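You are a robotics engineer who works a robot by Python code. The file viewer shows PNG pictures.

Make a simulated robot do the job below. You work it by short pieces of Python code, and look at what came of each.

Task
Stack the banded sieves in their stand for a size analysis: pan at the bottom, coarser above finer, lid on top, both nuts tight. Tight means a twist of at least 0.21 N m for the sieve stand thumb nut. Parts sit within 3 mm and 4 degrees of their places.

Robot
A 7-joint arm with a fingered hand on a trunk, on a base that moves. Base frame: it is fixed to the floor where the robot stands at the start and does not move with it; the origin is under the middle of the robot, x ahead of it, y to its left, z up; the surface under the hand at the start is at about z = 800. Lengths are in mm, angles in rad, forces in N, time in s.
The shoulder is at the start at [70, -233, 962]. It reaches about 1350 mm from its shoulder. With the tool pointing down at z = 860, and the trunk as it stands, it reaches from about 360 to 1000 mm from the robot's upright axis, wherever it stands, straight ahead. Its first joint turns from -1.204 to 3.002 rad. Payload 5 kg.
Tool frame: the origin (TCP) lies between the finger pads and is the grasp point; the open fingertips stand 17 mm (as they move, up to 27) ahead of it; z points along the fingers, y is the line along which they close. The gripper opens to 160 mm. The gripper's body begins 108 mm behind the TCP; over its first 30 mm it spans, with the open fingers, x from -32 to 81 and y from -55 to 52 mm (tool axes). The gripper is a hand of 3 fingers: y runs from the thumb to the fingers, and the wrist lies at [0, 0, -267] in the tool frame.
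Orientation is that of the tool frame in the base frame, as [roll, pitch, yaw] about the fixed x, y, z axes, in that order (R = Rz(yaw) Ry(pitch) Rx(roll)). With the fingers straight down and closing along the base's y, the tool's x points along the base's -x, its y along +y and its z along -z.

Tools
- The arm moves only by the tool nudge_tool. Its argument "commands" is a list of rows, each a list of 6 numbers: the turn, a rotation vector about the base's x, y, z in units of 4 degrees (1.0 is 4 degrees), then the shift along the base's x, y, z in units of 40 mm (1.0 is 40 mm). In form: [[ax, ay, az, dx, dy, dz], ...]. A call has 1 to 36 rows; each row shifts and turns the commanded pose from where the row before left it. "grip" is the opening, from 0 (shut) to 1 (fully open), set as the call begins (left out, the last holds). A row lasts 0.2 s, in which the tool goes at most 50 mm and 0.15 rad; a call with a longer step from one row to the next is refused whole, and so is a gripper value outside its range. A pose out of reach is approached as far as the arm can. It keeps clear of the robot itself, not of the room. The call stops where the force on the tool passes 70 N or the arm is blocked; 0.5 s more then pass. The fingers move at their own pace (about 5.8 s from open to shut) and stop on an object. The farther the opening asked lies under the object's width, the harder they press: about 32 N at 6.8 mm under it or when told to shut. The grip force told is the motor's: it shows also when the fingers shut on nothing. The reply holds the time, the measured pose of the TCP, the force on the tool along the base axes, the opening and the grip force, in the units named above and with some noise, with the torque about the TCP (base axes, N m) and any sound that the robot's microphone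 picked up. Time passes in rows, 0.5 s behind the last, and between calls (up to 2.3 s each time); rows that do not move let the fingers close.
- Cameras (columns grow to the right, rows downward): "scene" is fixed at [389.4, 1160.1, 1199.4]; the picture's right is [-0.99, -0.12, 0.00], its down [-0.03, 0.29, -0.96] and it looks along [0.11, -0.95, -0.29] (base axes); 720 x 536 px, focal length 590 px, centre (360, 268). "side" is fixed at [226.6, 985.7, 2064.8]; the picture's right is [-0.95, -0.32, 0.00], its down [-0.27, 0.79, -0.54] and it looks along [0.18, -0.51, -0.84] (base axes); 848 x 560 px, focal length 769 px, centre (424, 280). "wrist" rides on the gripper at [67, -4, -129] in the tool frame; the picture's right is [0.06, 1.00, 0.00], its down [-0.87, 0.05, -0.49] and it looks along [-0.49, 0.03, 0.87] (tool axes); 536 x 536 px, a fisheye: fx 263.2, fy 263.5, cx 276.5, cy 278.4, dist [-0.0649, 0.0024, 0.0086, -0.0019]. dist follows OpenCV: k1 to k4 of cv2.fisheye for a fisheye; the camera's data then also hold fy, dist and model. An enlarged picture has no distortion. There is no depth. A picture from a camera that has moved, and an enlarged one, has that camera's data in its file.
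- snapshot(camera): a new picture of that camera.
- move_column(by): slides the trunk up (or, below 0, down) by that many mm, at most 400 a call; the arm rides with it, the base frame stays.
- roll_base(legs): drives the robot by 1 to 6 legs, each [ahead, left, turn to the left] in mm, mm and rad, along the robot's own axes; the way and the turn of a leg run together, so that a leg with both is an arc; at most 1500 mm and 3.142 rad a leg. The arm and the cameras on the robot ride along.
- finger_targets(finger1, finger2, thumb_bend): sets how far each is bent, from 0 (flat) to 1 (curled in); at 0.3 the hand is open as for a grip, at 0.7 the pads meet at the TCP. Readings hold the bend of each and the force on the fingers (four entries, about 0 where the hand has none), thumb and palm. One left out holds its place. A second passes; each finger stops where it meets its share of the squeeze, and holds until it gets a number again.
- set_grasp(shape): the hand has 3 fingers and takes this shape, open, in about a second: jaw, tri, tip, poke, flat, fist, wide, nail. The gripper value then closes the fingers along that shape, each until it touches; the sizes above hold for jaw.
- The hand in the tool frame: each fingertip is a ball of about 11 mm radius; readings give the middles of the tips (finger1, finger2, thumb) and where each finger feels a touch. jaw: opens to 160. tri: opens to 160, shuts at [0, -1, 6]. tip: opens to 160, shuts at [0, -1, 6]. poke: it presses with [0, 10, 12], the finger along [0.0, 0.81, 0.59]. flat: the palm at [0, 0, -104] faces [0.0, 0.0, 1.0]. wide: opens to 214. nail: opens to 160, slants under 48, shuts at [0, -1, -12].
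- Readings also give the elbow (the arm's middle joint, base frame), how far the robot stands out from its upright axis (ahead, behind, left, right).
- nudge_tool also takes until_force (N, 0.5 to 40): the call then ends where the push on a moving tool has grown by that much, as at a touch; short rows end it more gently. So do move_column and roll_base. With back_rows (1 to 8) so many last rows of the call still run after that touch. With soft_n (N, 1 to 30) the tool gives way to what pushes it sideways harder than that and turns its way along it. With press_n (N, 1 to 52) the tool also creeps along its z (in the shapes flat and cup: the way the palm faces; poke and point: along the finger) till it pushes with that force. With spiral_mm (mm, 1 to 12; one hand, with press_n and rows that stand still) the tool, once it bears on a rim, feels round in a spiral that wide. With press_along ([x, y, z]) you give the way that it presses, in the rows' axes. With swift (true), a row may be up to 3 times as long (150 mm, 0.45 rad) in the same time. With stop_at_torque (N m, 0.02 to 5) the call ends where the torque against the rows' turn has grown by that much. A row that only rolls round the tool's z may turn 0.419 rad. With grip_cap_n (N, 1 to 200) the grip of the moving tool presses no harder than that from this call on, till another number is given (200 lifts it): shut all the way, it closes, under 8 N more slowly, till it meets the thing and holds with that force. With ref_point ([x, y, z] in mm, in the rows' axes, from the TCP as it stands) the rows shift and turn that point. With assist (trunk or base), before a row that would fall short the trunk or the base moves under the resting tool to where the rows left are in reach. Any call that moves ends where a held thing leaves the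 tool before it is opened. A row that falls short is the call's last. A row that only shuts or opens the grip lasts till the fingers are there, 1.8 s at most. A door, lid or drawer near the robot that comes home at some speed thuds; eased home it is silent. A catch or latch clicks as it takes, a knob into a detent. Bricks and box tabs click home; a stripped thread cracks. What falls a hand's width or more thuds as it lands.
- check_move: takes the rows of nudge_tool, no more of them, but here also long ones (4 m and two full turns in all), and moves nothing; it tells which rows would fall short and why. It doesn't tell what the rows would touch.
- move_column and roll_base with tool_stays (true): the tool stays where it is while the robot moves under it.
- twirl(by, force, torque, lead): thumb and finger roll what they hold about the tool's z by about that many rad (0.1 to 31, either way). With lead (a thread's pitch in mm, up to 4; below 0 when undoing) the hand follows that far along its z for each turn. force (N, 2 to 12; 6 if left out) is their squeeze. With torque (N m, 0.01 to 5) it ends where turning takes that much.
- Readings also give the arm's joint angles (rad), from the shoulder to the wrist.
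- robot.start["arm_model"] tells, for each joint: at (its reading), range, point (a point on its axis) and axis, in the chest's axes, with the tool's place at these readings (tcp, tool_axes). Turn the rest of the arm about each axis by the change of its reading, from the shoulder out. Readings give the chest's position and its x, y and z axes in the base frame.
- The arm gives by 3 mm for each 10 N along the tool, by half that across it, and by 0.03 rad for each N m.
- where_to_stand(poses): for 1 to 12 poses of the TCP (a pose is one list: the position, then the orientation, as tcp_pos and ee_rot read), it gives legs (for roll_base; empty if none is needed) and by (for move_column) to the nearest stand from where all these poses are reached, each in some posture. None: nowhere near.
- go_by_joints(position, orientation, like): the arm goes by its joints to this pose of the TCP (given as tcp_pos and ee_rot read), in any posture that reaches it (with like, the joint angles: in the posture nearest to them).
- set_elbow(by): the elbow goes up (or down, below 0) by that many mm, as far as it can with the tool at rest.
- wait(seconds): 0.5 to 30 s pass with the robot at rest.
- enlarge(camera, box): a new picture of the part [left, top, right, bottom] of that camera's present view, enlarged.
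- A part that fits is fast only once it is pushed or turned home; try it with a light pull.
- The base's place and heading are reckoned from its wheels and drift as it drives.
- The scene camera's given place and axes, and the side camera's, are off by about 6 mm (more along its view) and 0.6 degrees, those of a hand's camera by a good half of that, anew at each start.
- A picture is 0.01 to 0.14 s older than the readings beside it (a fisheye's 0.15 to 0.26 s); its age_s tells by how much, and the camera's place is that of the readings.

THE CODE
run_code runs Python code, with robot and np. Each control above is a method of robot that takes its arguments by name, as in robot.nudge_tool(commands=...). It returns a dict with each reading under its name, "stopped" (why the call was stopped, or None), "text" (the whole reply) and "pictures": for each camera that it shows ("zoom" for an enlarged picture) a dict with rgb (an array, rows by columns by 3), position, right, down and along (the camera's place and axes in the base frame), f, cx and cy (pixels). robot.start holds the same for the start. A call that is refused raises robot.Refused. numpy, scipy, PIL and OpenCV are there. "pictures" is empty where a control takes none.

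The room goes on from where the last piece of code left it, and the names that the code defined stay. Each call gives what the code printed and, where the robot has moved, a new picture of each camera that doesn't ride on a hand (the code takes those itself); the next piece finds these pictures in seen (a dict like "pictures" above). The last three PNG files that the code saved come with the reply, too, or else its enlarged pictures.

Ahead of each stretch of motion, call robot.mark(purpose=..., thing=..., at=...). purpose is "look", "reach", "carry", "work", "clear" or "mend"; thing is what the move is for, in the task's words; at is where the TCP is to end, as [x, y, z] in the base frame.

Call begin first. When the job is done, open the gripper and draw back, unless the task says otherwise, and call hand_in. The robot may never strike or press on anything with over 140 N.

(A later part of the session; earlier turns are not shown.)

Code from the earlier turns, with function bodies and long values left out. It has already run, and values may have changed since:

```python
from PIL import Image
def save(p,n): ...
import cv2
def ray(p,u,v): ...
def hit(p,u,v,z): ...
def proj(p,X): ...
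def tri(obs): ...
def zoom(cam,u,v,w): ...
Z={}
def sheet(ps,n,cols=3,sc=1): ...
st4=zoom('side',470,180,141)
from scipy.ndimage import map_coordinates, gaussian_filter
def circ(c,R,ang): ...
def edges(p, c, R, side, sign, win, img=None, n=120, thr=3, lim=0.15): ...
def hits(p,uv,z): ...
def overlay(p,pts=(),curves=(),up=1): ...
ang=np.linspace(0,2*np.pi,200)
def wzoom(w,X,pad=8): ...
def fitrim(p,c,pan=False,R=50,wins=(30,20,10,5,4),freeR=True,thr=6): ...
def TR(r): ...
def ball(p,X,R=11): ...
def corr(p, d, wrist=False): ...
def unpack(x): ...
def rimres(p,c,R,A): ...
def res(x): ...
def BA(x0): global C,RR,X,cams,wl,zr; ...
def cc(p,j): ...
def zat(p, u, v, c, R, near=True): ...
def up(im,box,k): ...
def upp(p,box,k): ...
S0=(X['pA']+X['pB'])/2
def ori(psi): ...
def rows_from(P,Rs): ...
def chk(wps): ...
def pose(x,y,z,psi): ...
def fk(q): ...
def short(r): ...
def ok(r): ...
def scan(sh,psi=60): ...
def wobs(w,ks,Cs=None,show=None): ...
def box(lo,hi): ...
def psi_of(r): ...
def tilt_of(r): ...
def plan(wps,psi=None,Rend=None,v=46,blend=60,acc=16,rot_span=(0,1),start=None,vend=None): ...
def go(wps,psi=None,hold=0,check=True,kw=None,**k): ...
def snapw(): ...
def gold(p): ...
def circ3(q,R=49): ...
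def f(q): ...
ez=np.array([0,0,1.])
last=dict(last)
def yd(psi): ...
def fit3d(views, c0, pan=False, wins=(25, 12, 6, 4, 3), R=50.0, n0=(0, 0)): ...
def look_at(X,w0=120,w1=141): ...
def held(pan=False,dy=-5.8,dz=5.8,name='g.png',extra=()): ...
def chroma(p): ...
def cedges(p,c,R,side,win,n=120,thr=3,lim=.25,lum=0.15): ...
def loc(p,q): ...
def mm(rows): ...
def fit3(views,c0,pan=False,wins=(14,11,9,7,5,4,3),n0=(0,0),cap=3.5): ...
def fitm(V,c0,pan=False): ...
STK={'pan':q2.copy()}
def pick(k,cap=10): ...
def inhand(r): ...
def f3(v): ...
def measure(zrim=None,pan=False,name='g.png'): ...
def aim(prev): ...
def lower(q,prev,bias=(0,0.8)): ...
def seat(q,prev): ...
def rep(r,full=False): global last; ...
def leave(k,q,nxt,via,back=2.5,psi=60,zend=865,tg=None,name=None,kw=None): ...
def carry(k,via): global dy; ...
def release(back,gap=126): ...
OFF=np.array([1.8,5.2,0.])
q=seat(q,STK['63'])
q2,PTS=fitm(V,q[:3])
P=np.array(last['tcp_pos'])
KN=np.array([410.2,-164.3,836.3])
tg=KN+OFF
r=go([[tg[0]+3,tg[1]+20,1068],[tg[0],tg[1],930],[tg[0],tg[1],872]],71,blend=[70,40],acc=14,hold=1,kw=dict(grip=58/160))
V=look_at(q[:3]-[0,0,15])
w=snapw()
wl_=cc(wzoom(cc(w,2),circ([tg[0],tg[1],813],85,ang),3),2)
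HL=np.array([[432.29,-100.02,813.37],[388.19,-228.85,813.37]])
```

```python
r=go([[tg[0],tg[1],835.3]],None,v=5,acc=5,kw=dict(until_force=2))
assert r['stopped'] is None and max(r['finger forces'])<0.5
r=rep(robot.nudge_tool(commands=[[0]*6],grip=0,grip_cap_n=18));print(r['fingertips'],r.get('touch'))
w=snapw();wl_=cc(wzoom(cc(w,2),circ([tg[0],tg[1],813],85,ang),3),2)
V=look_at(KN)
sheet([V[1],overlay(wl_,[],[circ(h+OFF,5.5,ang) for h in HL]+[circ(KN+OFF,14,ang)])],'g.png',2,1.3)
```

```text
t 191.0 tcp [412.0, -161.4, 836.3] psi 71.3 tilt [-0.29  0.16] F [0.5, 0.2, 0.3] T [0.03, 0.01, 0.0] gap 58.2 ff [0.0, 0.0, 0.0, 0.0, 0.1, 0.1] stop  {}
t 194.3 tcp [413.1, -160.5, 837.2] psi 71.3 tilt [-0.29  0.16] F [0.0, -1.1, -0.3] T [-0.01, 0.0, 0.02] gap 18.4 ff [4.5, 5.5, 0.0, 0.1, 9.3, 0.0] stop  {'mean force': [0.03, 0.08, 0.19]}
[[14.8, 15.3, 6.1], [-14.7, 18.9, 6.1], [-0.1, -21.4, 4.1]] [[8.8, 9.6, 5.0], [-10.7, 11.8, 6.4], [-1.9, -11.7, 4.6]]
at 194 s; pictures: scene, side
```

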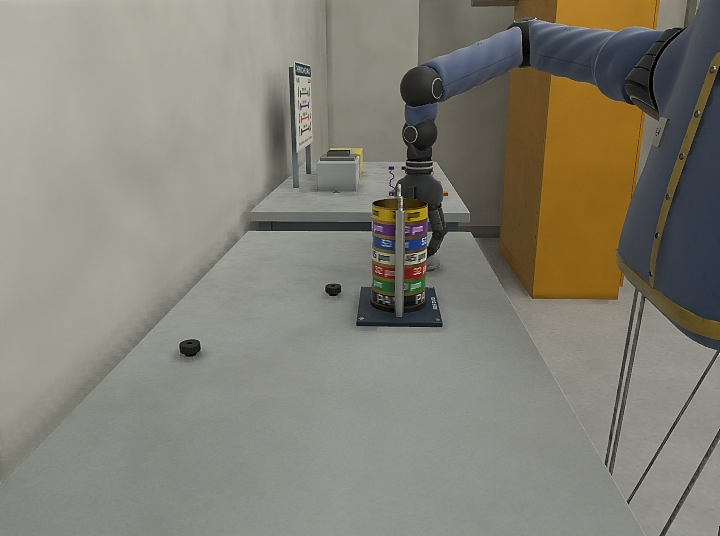

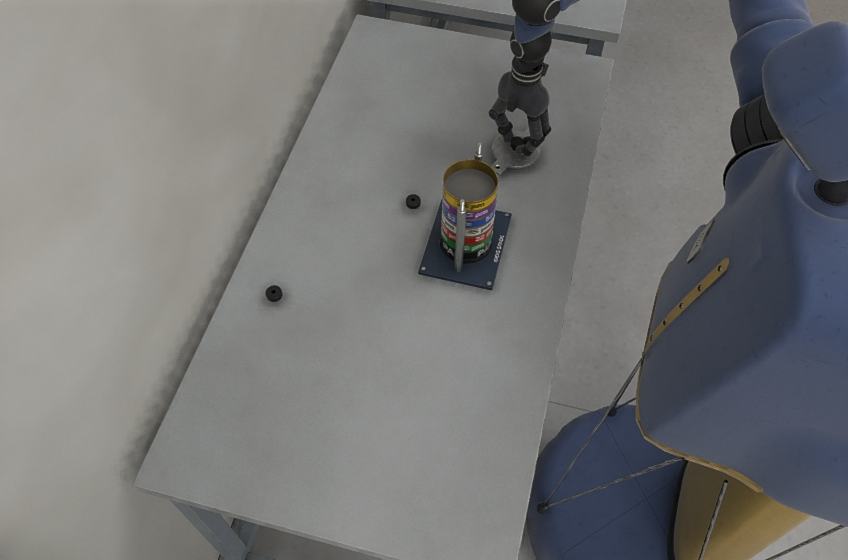

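View /workdir/runs/start0/g.png

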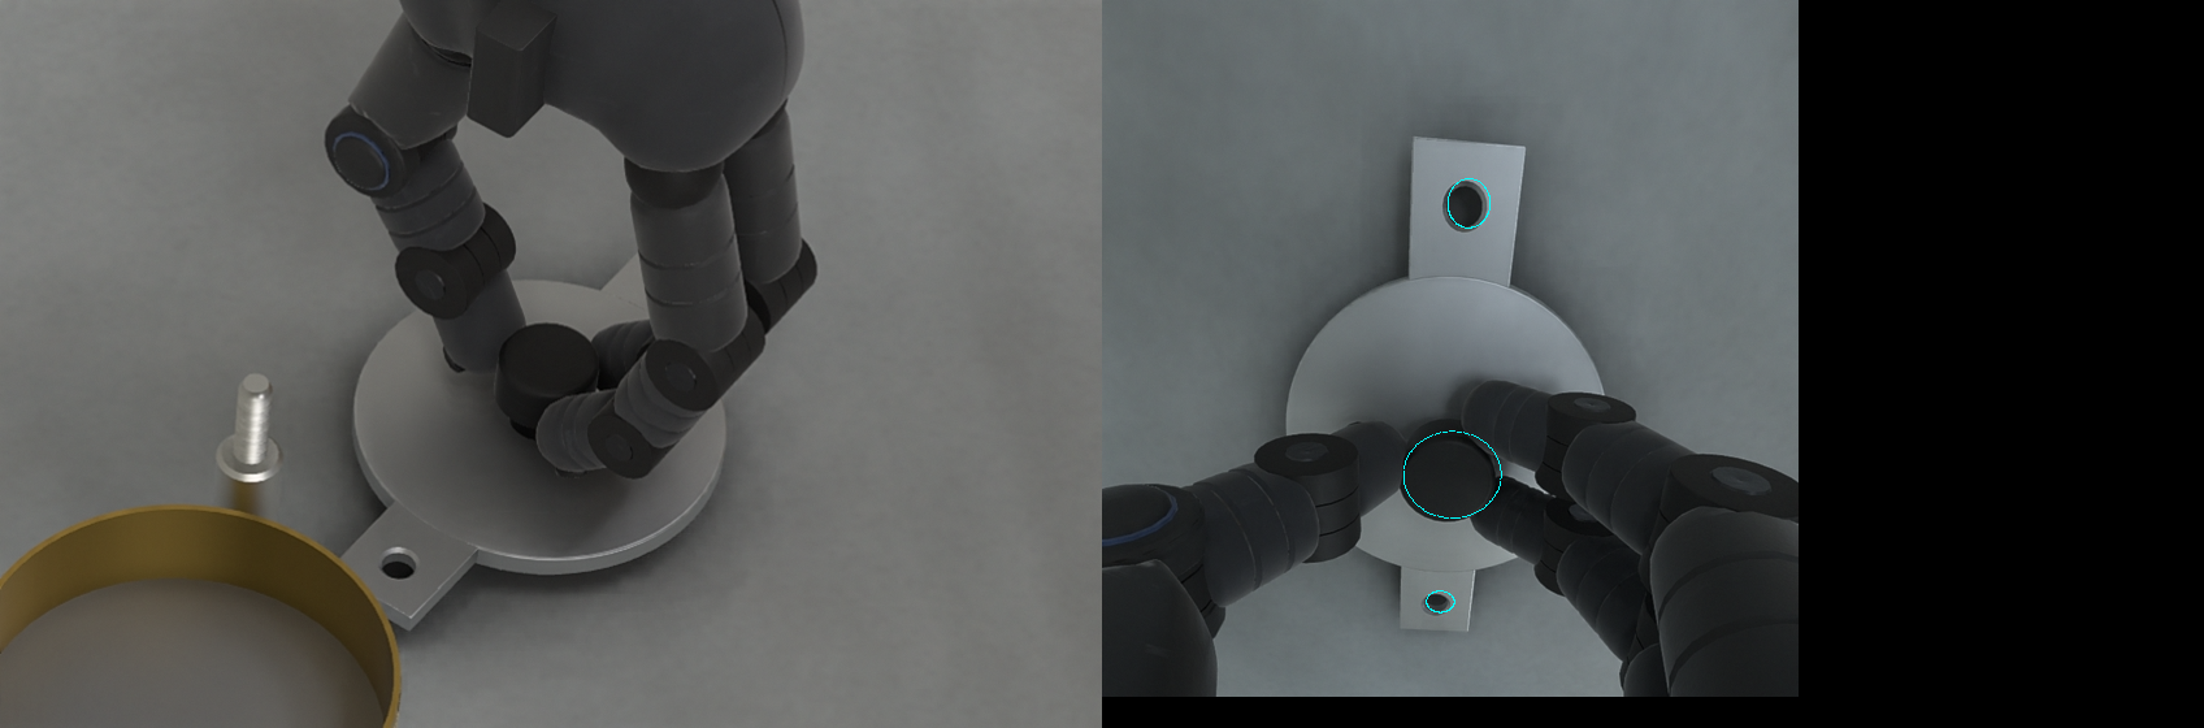

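```python
print(last['text'])
```

```text
t: 194.3
tcp_pos: [413.1, -160.5, 837.2]
ee_rot: [3.136, 0.001, -1.898]
force: [0.0, -1.1, -0.3]
mean force: [0.03, 0.08, 0.19]
torque: [-0.01, 0.0, 0.02]
finger_gap: 18.4
gripper_force: 12.7
shape: jaw
bend: [0.68, 0.66, 0.65]
finger forces: [4.5, 5.5, 0.0, 0.1, 9.3, 0.0]
fingertips: [[14.8, 15.3, 6.1], [-14.7, 18.9, 6.1], [-0.1, -21.4, 4.1]]
touch: [[8.8, 9.6, 5.0], [-10.7, 11.8, 6.4], [-1.9, -11.7, 4.6]]
joint angles: [2.187, 1.239, -2.347, 2.309, -1.311, 0.016, -0.251]
elbow: [154.3, -477.0, 1314.6]
joints allow a turn about the tool's z of: [3.142, -2.618]
trunk travel left (down, up): [-604.0, 336.0]
robot x, y, heading: [-102.7, 280.3, 0.001]
stands out: [591.0, 280.0, 280.0, 857.0]
chest position: [-95.7, 274.7, 1212.2]
chest axes: [[1.0, -0.0026, -0.0029], [0.0026, 1.0, 0.0056], [0.0029, -0.0056, 1.0]]
at 194 s; pictures: none, as the robot has not moved
```

```python
P=np.array(last['tcp_pos']);Pk=P.copy()
tg=np.r_[S0[:2],0]+OFF+[0,-0.5,0]
robot.mark(purpose='carry',thing='lid',at=f3([tg[0],tg[1],1029]))
rows=[[0.]*6]*2+plan([[P[0],P[1]+8,1092],[tg[0],tg[1],1088],[tg[0],tg[1],1061]],94.3,blend=[80,18],acc=6,v=42)+[[0.]*6]*2
t=robot.check_move(commands=rows)['text'];assert t.startswith('every'),t
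r=rep(robot.nudge_tool(commands=rows));print(r['fingertips'])
V=look_at(np.r_[S0[:2],1025])
w=snapw();wl_=cc(wzoom(cc(w,2),circ([tg[0],tg[1],1037],85,ang),3),2)
wA=cc(wzoom(cc(w,2),circ(X['pA']+OFF+[0,0,14],16,ang),3),2);wB=cc(wzoom(cc(w,2),circ(X['pB']+OFF+[0,0,14],20,ang),3),2)
sheet(V,'g.png',2,1.2);sheet([wl_,wA,wB],'h.png',3)
```

```text
t 199.1 tcp [440.3, 110.9, 1062.4] psi 94.1 tilt [ 0.39 -0.2 ] F [-0.2, 0.0, -1.9] T [-0.01, -0.01, -0.02] gap 17.0 ff [6.8, 10.1, 0.0, 0.0, 14.7, 0.1] stop  {'mean force': [-0.13, -0.39, -2.03]}
[[14.8, 15.3, 6.1], [-14.7, 18.9, 6.1], [-0.1, -20.0, 3.8]]
at 199 s; pictures: scene, side, h.png
```

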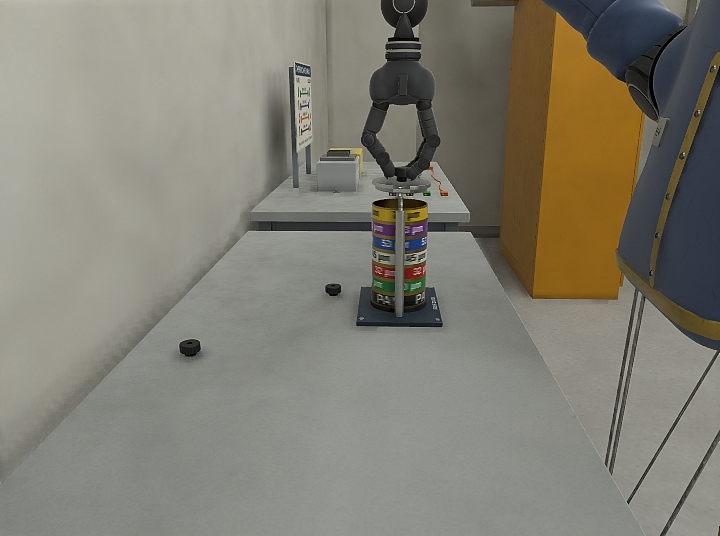

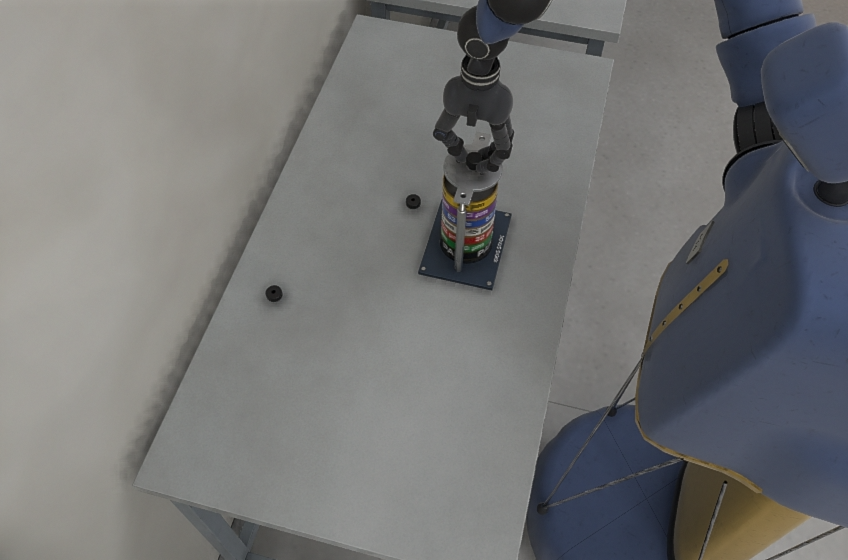

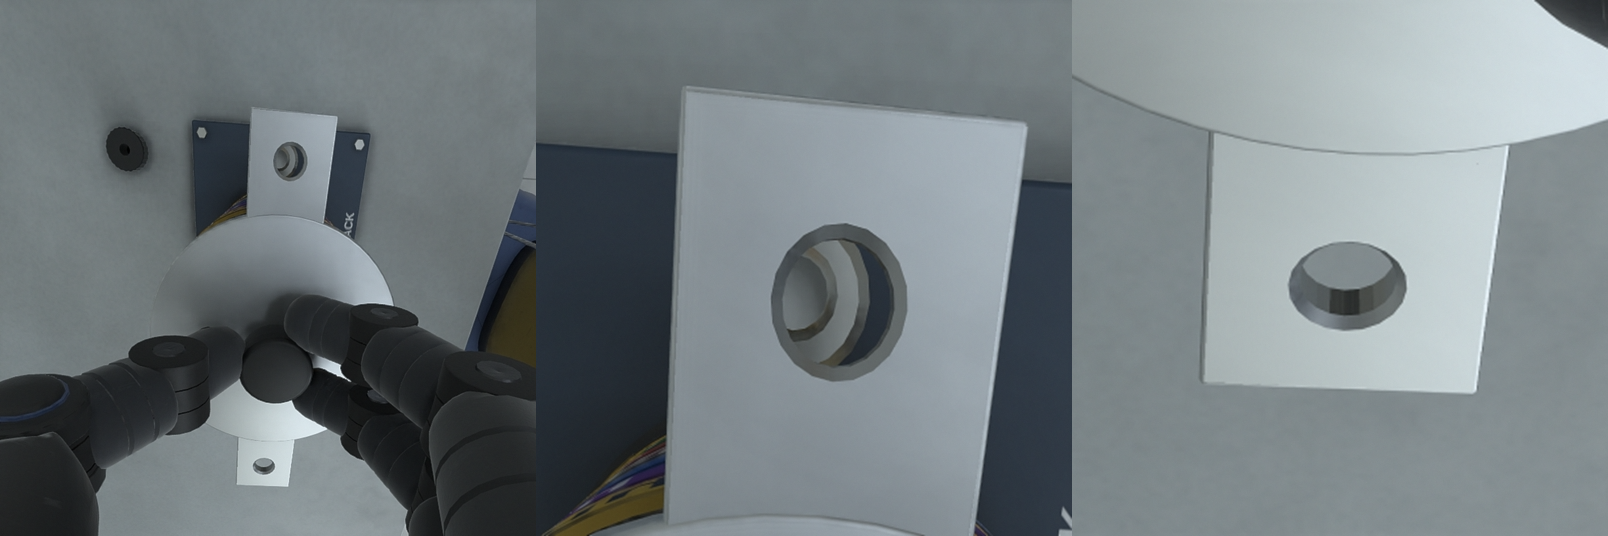

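```python
Vs=upp(V[0],(160,130,560,400),2);Vd=upp(V[1],(300,0,560,520),2)
sheet([Vs,Vd],'g2.png',2)
print(hit(wA,839-536,302,1038.5),hit(wA,800-536,293,1023),hit(wB,1347.5-1072,285.5,1038.5))
```

```text
[ 444.94   44.18 1038.5 ] [ 448.31   43.65 1023.  ] [ 437.78  179.96 1038.5 ]
at 199 s; pictures: g2.png
```

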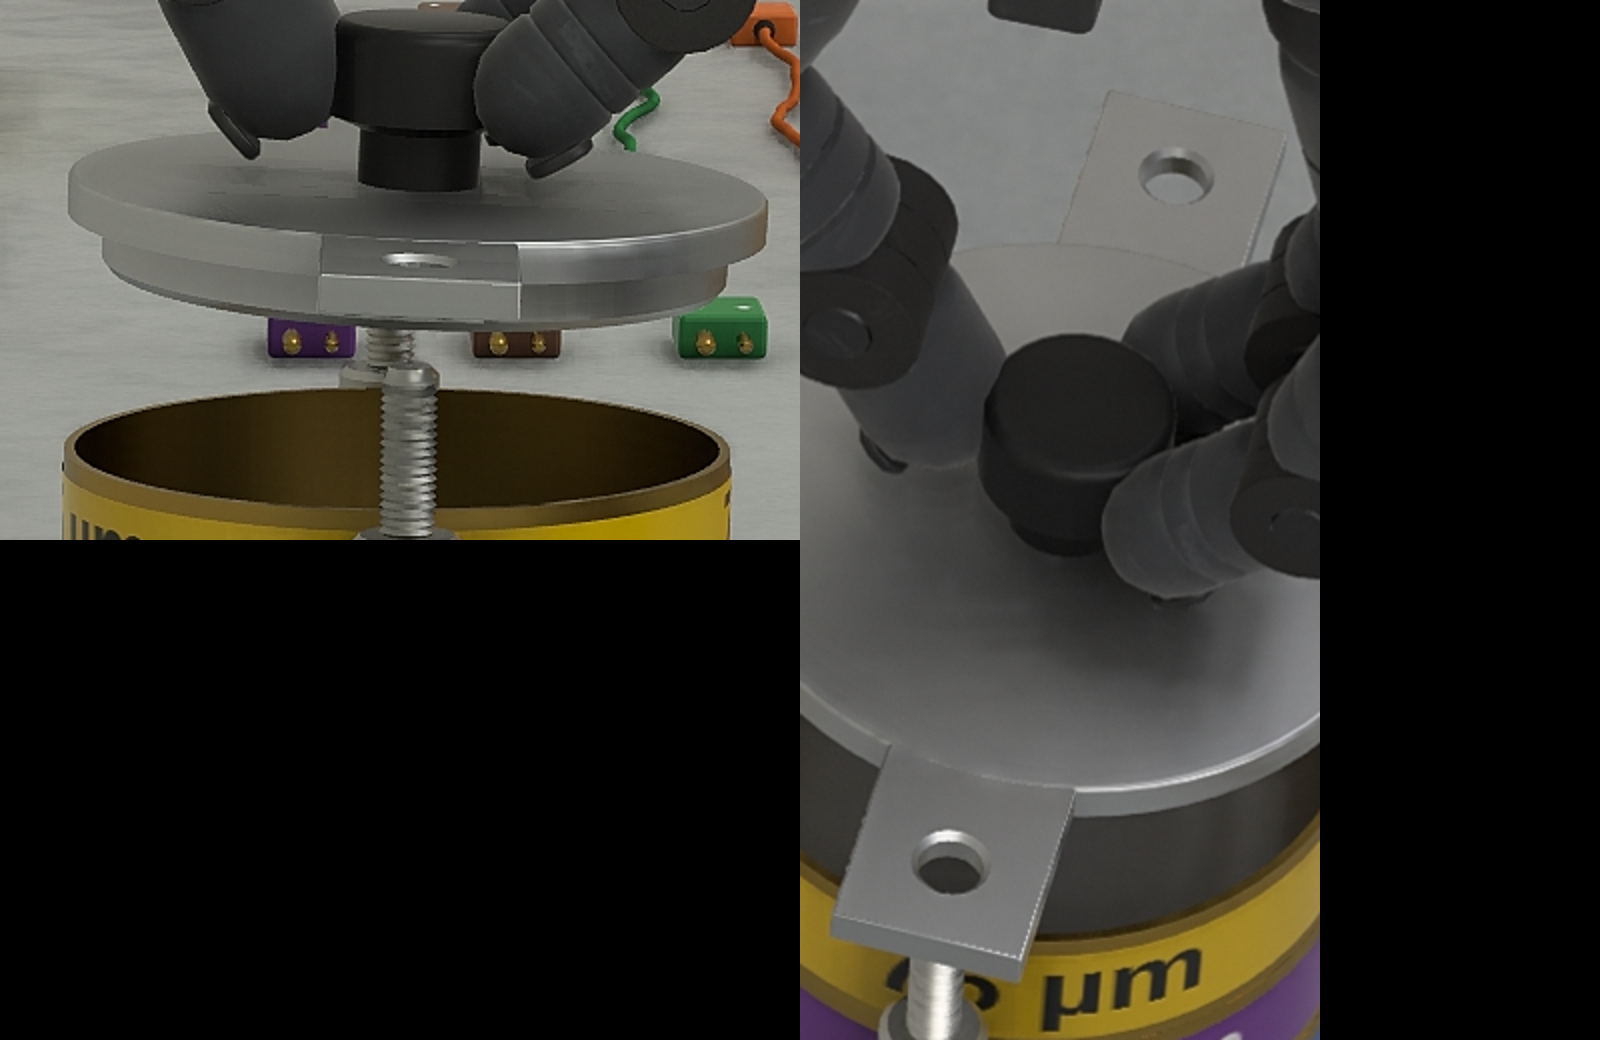

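```python
hB,e=tri([(Vs,421,260.5),(Vd,951-800,861)]);print(hB,e)
from scipy.optimize import brentq
zA=brentq(lambda z:np.linalg.norm(hit(Vd,1177-800,175.5,z)-hB)-136.05,1020,1055);hA=hit(Vd,1177-800,175.5,zA);print(hA)
print(X['pA']-hA,X['pB']-hB,tri([(Vs,411,366),(cc(st4,1),1228-848,963-560)]))
dyaw=94.1-np.degrees(np.arctan2(*(hB-hA)[[1,0]]));dsh=S0-(hA+hB)/2;print(dyaw,dsh)
```

```text
[ 435.25  175.28 1038.13] [0.15, 0.15]
[ 442.28   39.42 1039.19]
[  3.81  -0.39 -16.28] [  1.13  -0.67 -15.18] (array([ 436.35,  174.82, 1023.15]), [0.05, 0.05])
1.134254366019917 [  2.47  -0.53 -15.73]
at 199 s; pictures: none, as the robot has not moved
```

```python
def mmr(rows): return [[r[0]/4,r[1]/4,r[2]/4,r[3]/40,r[4]/40,r[5]/40] for r in np.array(rows,float).tolist()]
r=rep(robot.nudge_tool(commands=mmr([[0,0,dyaw/3,dsh[0]/3,dsh[1]/3,-2.4]]*3)))
def lidlook():
    global V,Vs,Vd,wA
    V=look_at(np.r_[S0[:2],1025]);w=snapw()
    wA=cc(wzoom(cc(w,2),circ(X['pA']+OFF+[0,0,7],16,ang),3),2)
    Vs=upp(V[0],(160,130,560,400),2);Vd=upp(V[1],(300,0,560,520),2)
    S=Image.new('RGB',(1340,1080));S.paste(Image.fromarray(Vs['rgb']),(0,0));S.paste(Image.fromarray(Vd['rgb']),(800,0));S.paste(Image.fromarray(np.asarray(wA['rgb']).astype('uint8')),(0,540));S.save('g2.png')
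lidlook()
```

```text
t 200.6 tcp [444.1, 112.1, 1054.9] psi 95.4 tilt [ 0.04 -0.11] F [-0.1, -1.0, -1.6] T [0.0, -0.03, -0.02] gap 17.0 ff [6.9, 10.2, 0.0, 0.0, 14.7, 0.0] stop  {}
at 201 s; pictures: scene, side, g2.png
```

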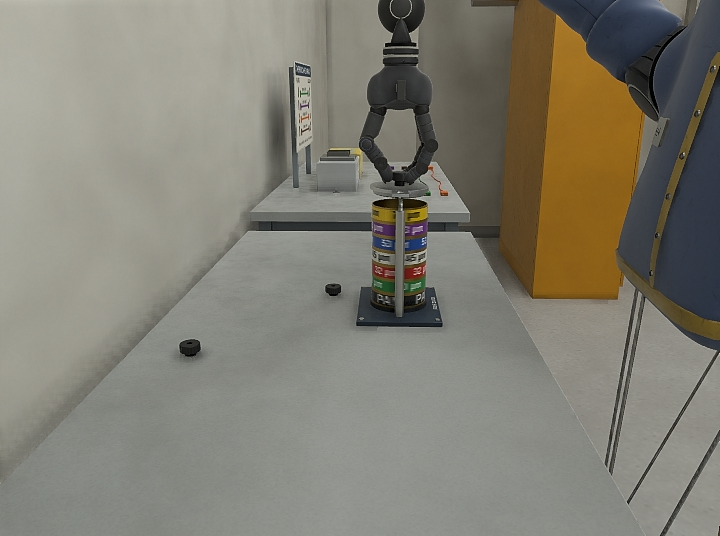

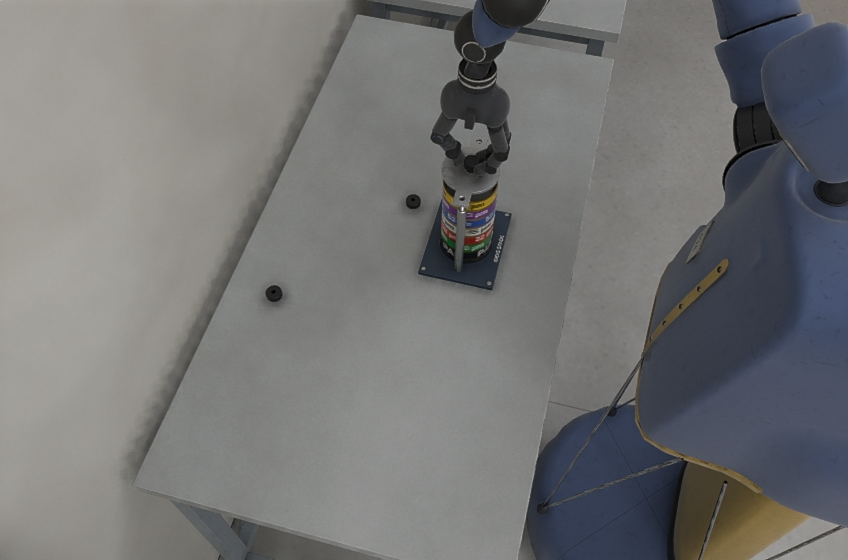

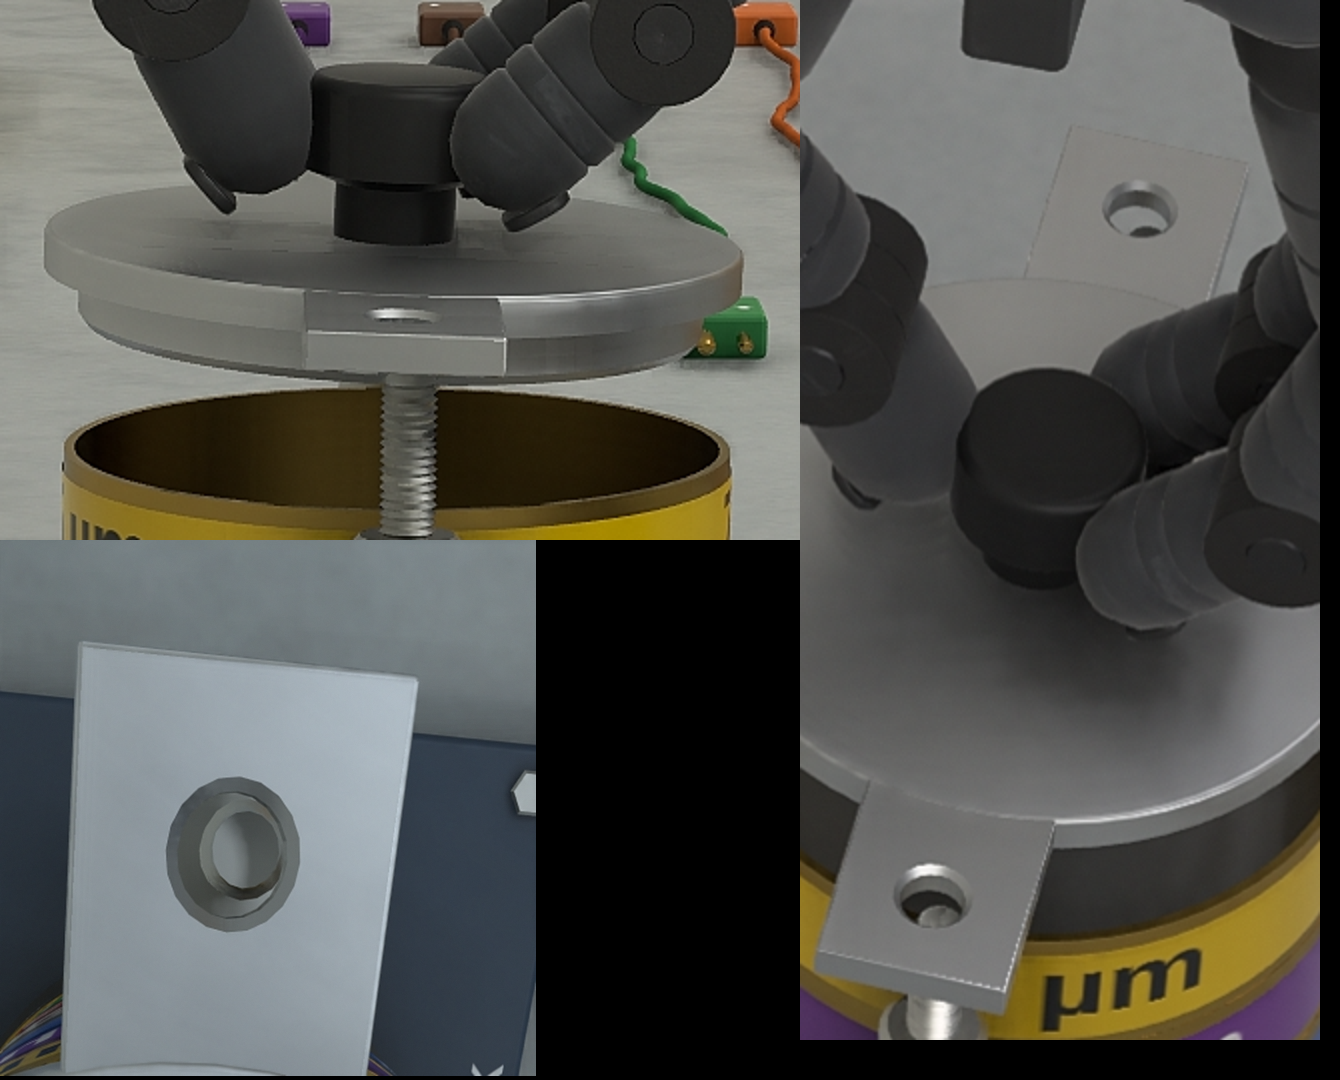

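```python
hB,e=tri([(Vs,403,315),(Vd,933-800,896)])
zA=brentq(lambda z:np.linalg.norm(hit(Vd,1140-800,208.5,z)-hB)-136.05,1015,1045);hA=hit(Vd,1140-800,208.5,zA)
print(X['pA']-hA,X['pB']-hB,hit(wA,246,310,1023)-hit(wA,233,314,1031))
dsh=S0-(hA+hB)/2
r=rep(robot.nudge_tool(commands=mmr([[0,0,0,dsh[0],dsh[1],-0.3]]+[[0,0,0,0,0,-1]]*7+[[0,0,0,0,0,-2]]*7+[[0,0,0,0,0,-1.2]]*8),until_force=4))
lidlook()
```

```text
[-1.17 -1.56 -8.58] [-1.08 -1.67 -7.63] [-1.32 -0.63 -8.  ]
t 205.5 tcp [443.0, 110.0, 1028.0] psi 95.4 tilt [ 0.04 -0.11] F [-0.3, 0.4, -0.7] T [-0.04, 0.02, 0.01] gap 17.4 ff [6.8, 11.8, 0.0, 0.0, 15.9, 0.0] stop stopped in row 22: the force on the tool changed by as much as was ask {}
at 205 s; pictures: scene, side, g2.png
```

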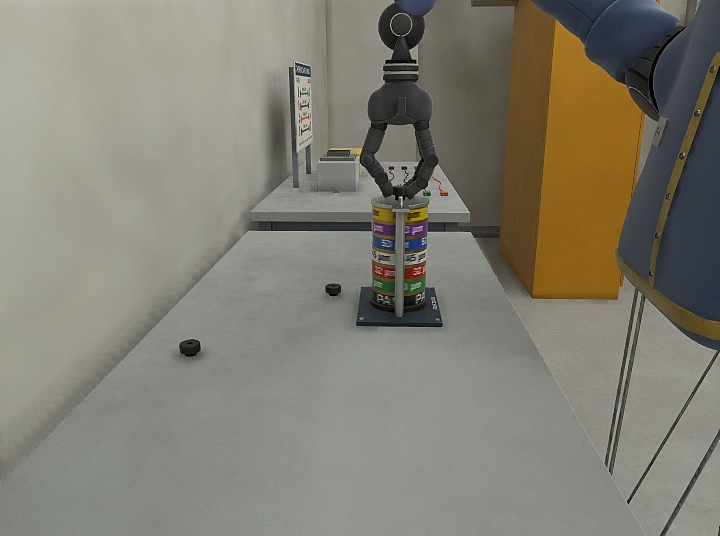

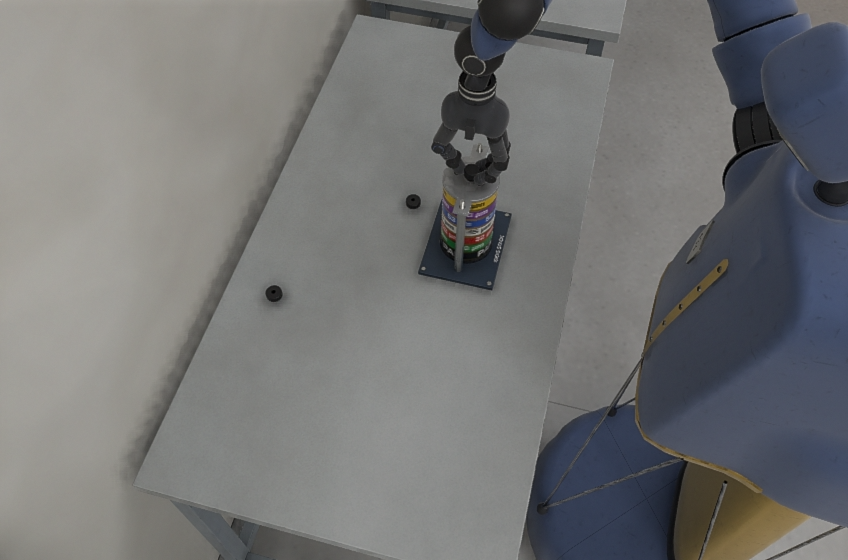

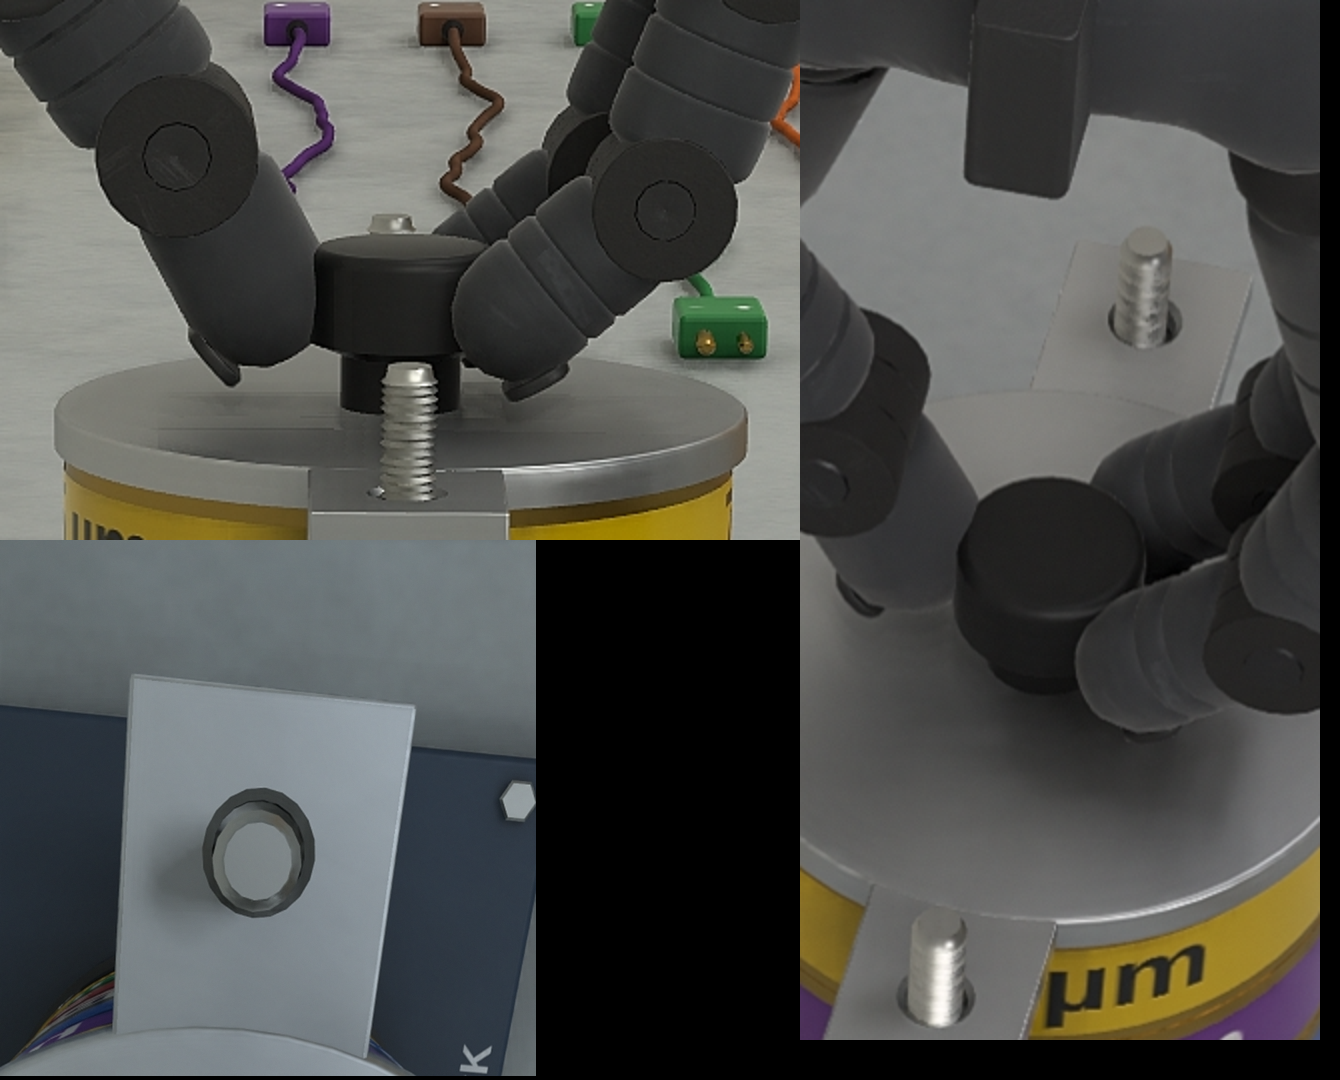

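```python
def darkc(p,X,R):
    # centre of the dark bore near X
    a=np.asarray(p['rgb']).astype(float).mean(2);a=gaussian_filter(a,.8);u=proj(p,circ(X,R,ang))
    m=np.zeros(a.shape,np.uint8);cv2.fillPoly(m,[u.astype(np.int32)],1);v=a[m>0];th=(np.percentile(v,3)+np.percentile(v,70))/2
    n,lab,st,ce=cv2.connectedComponentsWithStats(((a<th)&(m>0)).astype('uint8'));i=1+st[1:,4].argmax();return ce[i]+.5
N={}
for k,x0_ in(('n1',[575.3,46.5,818.5]),('n2',[754,347,818.5])):
    vs=[cc(Z[k][j],j) for j in(0,1)];N[k],e=tri([(p,*darkc(p,np.array(x0_),10)) for p in vs]);print(k,N[k],e)
P=np.array(last['tcp_pos'])
robot.mark(purpose='work',thing='lid',at=f3(P-[0,0,2]))
r=rep(robot.nudge_tool(commands=mm([[0,0,-.8]]*3)))
robot.mark(purpose='clear',thing='lid',at=f3(P+[0,0,35]))
r=rep(robot.nudge_tool(commands=mm([[0,0,1],[0,0,1],[0,0,0],[0,0,0],[0,0,0],[0,0,0],[0,0,0]]),grip=56/160))
assert r['finger_gap']>40
P=np.array(last['tcp_pos']);tg=N['n1']+OFF
robot.mark(purpose='reach',thing='thumb nut',at=f3([tg[0],tg[1],821]))
r=go([[P[0],P[1],1072],[tg[0]+25,tg[1],1065],[tg[0]+8,tg[1],900],[tg[0],tg[1],852]],180,blend=[22,70,30],acc=10,hold=1,rot_span=(.12,.6))
w=snapw();wn=cc(wzoom(cc(w,2),circ(tg,40,ang),3),2);print(hit(wn,*darkc(wn,tg,10),818.5)-N['n1'])
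V=look_at(np.r_[S0[:2],990]);V2=look_at(N['n1']+[0,0,30])
sheet([V[0],V2[0],overlay(wn,[],[circ(tg,17,ang)])],'g3.png',3,.9)
```

```text
n1 [575.28  46.54 818.06] [0.0, 0.0]
n2 [754.36 344.84 817.71] [0.02, 0.02]
t 206.3 tcp [442.9, 110.5, 1027.6] psi 95.4 tilt [ 0.04 -0.11] F [-0.7, -0.3, 3.8] T [-0.03, 0.05, 0.01] gap 17.4 ff [7.3, 12.2, 0.1, 0.1, 16.6, 0.0] stop  {}
t 209.3 tcp [442.9, 109.7, 1027.6] psi 95.4 tilt [ 0.04 -0.11] F [0.2, -0.9, -0.3] T [0.02, 0.04, 0.01] gap 55.9 ff [0.0, 0.0, 0.0, 0.0, 0.0, 0.0] stop  {'mean force': [0.11, -0.06, -0.12]}
t 215.0 tcp [578.2, 51.9, 851.4] psi 179.9 tilt [-0.11  0.49] F [-0.3, -1.1, 0.8] T [0.0, 0.02, 0.02] gap 56.0 ff [0.0, 0.1, 0.0, 0.1, 0.0, 0.1] stop  {}
[-0.71  6.95  0.44]
at 215 s; pictures: scene, side, g3.png
```

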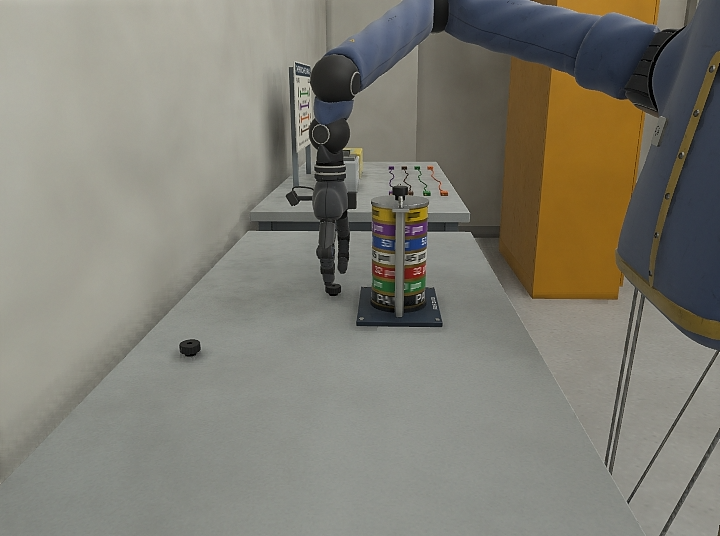

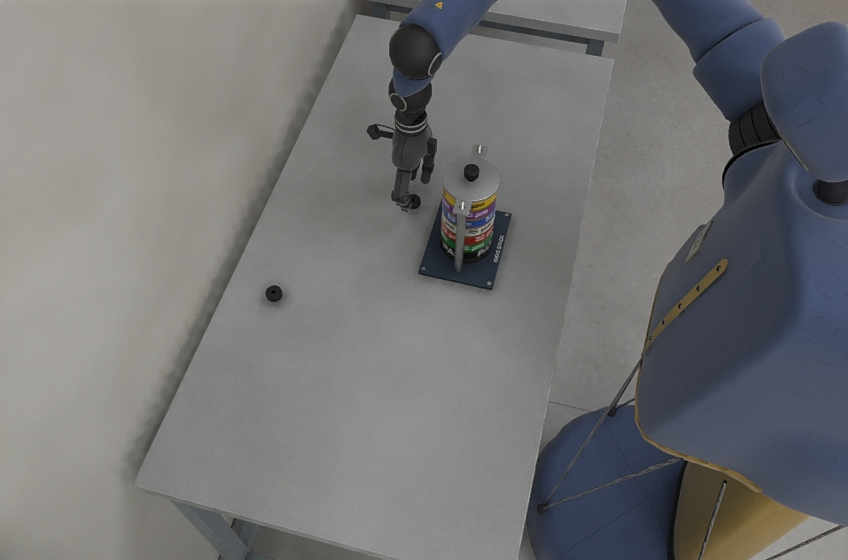

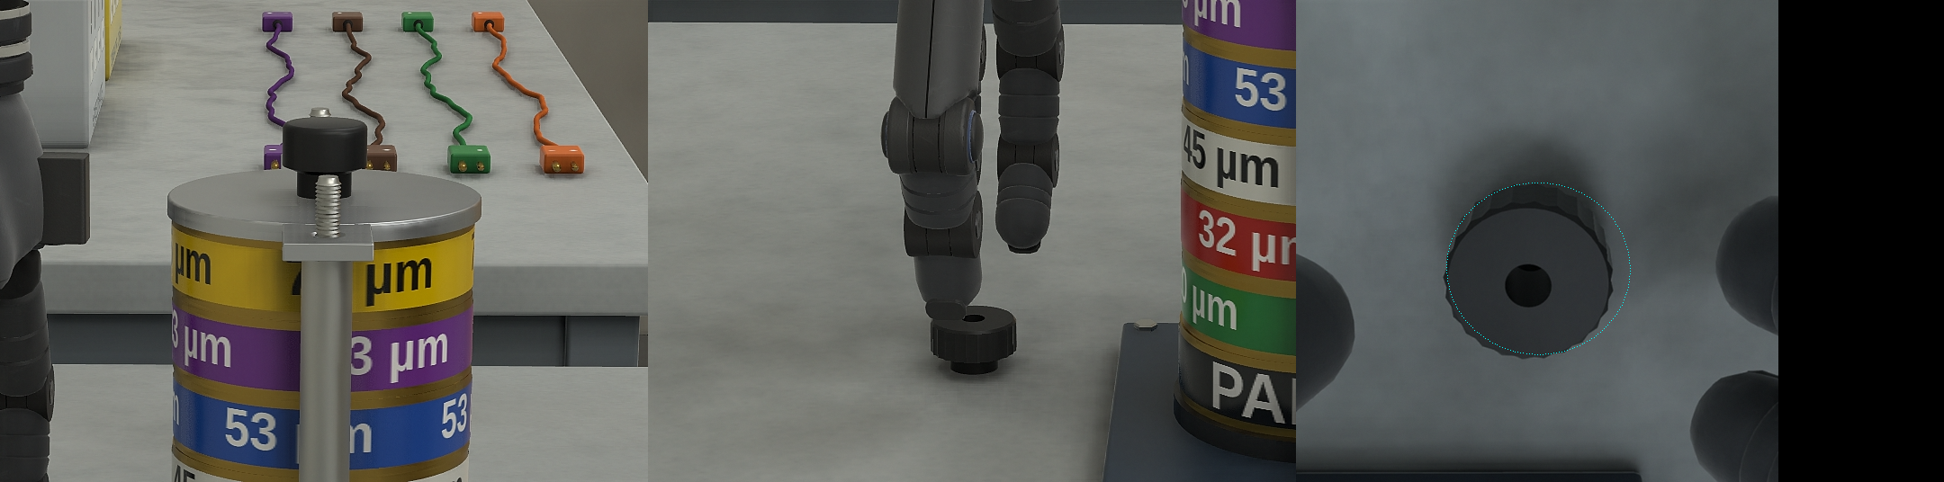

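```python
r=go([[575.4,52,820.7]],None,v=5,acc=5,kw=dict(until_force=2))
assert max(r['finger forces'])<0.5 and r['tcp_pos'][2]<823.5
r=rep(robot.nudge_tool(commands=[[0]*6],grip=0,grip_cap_n=12));print(r['fingertips'],r.get('touch'),r['joint angles'],r["joints allow a turn about the tool's z of"])
w=snapw();wn=cc(wzoom(cc(w,2),circ(tg,35,ang),3),2)
P,Rm=TR(last);print('nut in tool',Rm.T@(hit(wn,*darkc(wn,np.r_[P[:2],818.2],9),818.2)-P))
V2=look_at(N['n1']+[0,0,10])
sheet([V2[0],V2[1],wn],'g3.png',3,.9)
for psi in(230,245,255,265):
    print(psi,robot.check_move(commands=plan([[P[0],P[1],1070],[448,44,1065],[448,44,1045]],psi))['text'][:100])
```

```text
t 216.8 tcp [574.9, 51.7, 820.0] psi 179.9 tilt [-0.11  0.49] F [0.1, 0.1, 0.0] T [0.02, -0.01, 0.04] gap 56.0 ff [0.1, 0.0, 0.0, 0.0, 0.1, 0.0] stop  {}
t 219.1 tcp [574.9, 51.7, 820.0] psi 179.9 tilt [-0.11  0.49] F [-0.5, 0.5, 0.2] T [0.01, 0.04, -0.01] gap 22.9 ff [3.1, 2.8, 0.0, 0.1, 6.4, 0.1] stop  {'mean force': [-0.01, 0.1, 0.12]}
[[16.0, 23.0, 6.0], [-15.3, 20.5, 6.0], [-0.3, -23.1, 4.0]] [[8.9, 16.4, 6.4], [-9.2, 14.0, 6.3], [2.6, -12.9, 4.8]] [1.958, 0.7, -2.187, 2.04, -1.117, 0.101, -1.871] [4.887, -1.222]
nut in tool [1.23 3.   1.77]
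230 every row is in reach
fingertips at the last pose, as now bent (base frame): [[475.0, 41.0, 1040.0],
245 every row is in reach
fingertips at the last pose, as now bent (base frame): [[475.0, 48.0, 1040.0],
255 every row is in reach
fingertips at the last pose, as now bent (base frame): [[474.0, 53.0, 1040.0],
265 would fall short: row 11, 12, 13 (row 11: joint 3, 7 at its end (1 is at the shoulder); short by 17.
at 219 s; pictures: scene, side
```

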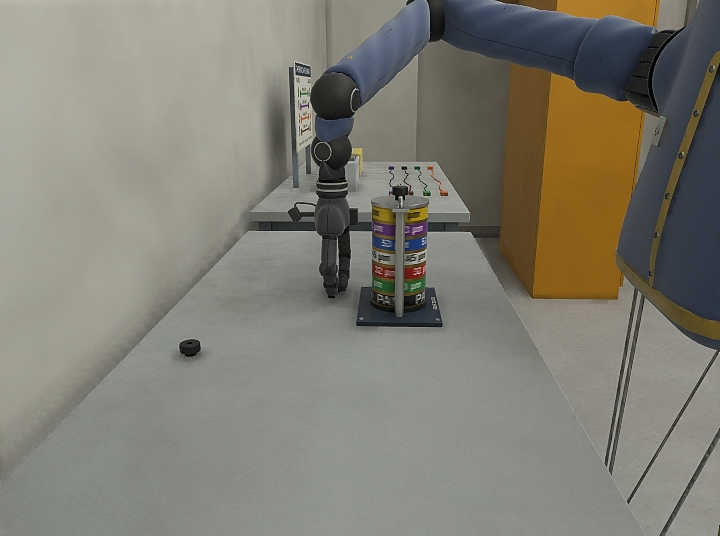

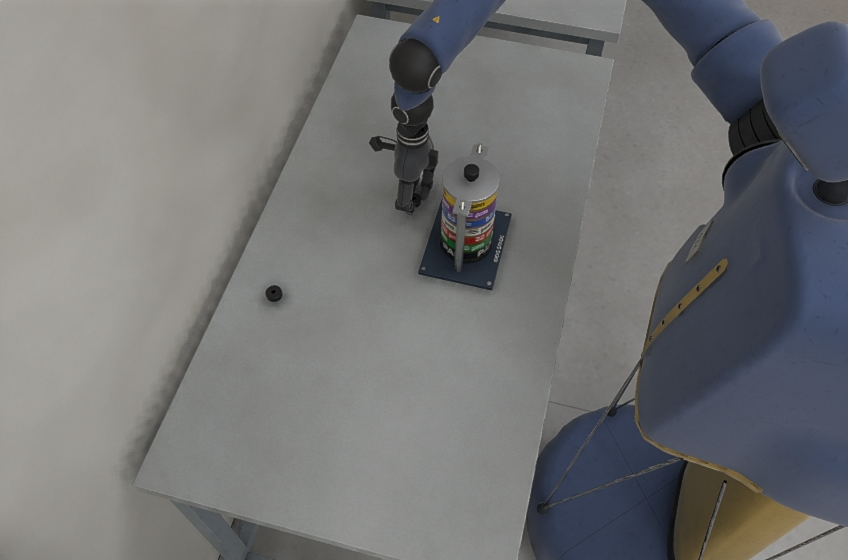

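```python
OFF=np.array([1.0,5.3,0.])
tg=X['pA']+OFF-2.5*yd(245)
robot.mark(purpose='carry',thing='thumb nut',at=f3([tg[0],tg[1],1043]))
rows=[[0.]*6]*2+plan([[P[0]+8,P[1],1075],[tg[0],tg[1],1072],[tg[0],tg[1],1050]],245,blend=[70,16],acc=8,v=42,rot_span=(.35,.9))+[[0.]*6]
t=robot.check_move(commands=rows)['text'];assert t.startswith('every'),t
r=rep(robot.nudge_tool(commands=rows));print(r['fingertips'],r['joint angles'])
def nutlook(post,name='g3.png'):
    global V,Vs,Vd,wn
    P,Rm=TR(last);c=np.r_[X[post][:2],P[2]-10]
    V=look_at(c);w=snapw();wn=cc(wzoom(cc(w,2),circ(P,30,ang),3),2)
    o=[]
    for v in V:
        u=proj(v,c)[0].astype(int);o.append(upp(v,(u[0]-110,u[1]-110,u[0]+110,u[1]+110),3))
    Vs,Vd=o
    axis=np.r_[X[post][:2],0]+np.linspace(1005,1055,26)[:,None]*ez
    sheet([overlay(Vs,[],[axis]),overlay(Vd,[],[axis]),wn],name,3)
nutlook('pA','n.png')
```

```text
t 223.7 tcp [444.3, 47.1, 1050.7] psi -115.1 tilt [0.18 0.04] F [0.1, -0.2, -0.5] T [0.0, -0.01, -0.02] gap 21.7 ff [3.9, 3.6, 0.0, 0.0, 7.5, 0.0] stop  {}
[[15.1, 21.6, 6.6], [-14.6, 20.7, 5.6], [-0.5, -23.4, 5.4]] [2.442, 0.784, -2.164, 2.344, -1.21, 0.459, -2.813]
at 224 s; pictures: scene, side, n.png
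```

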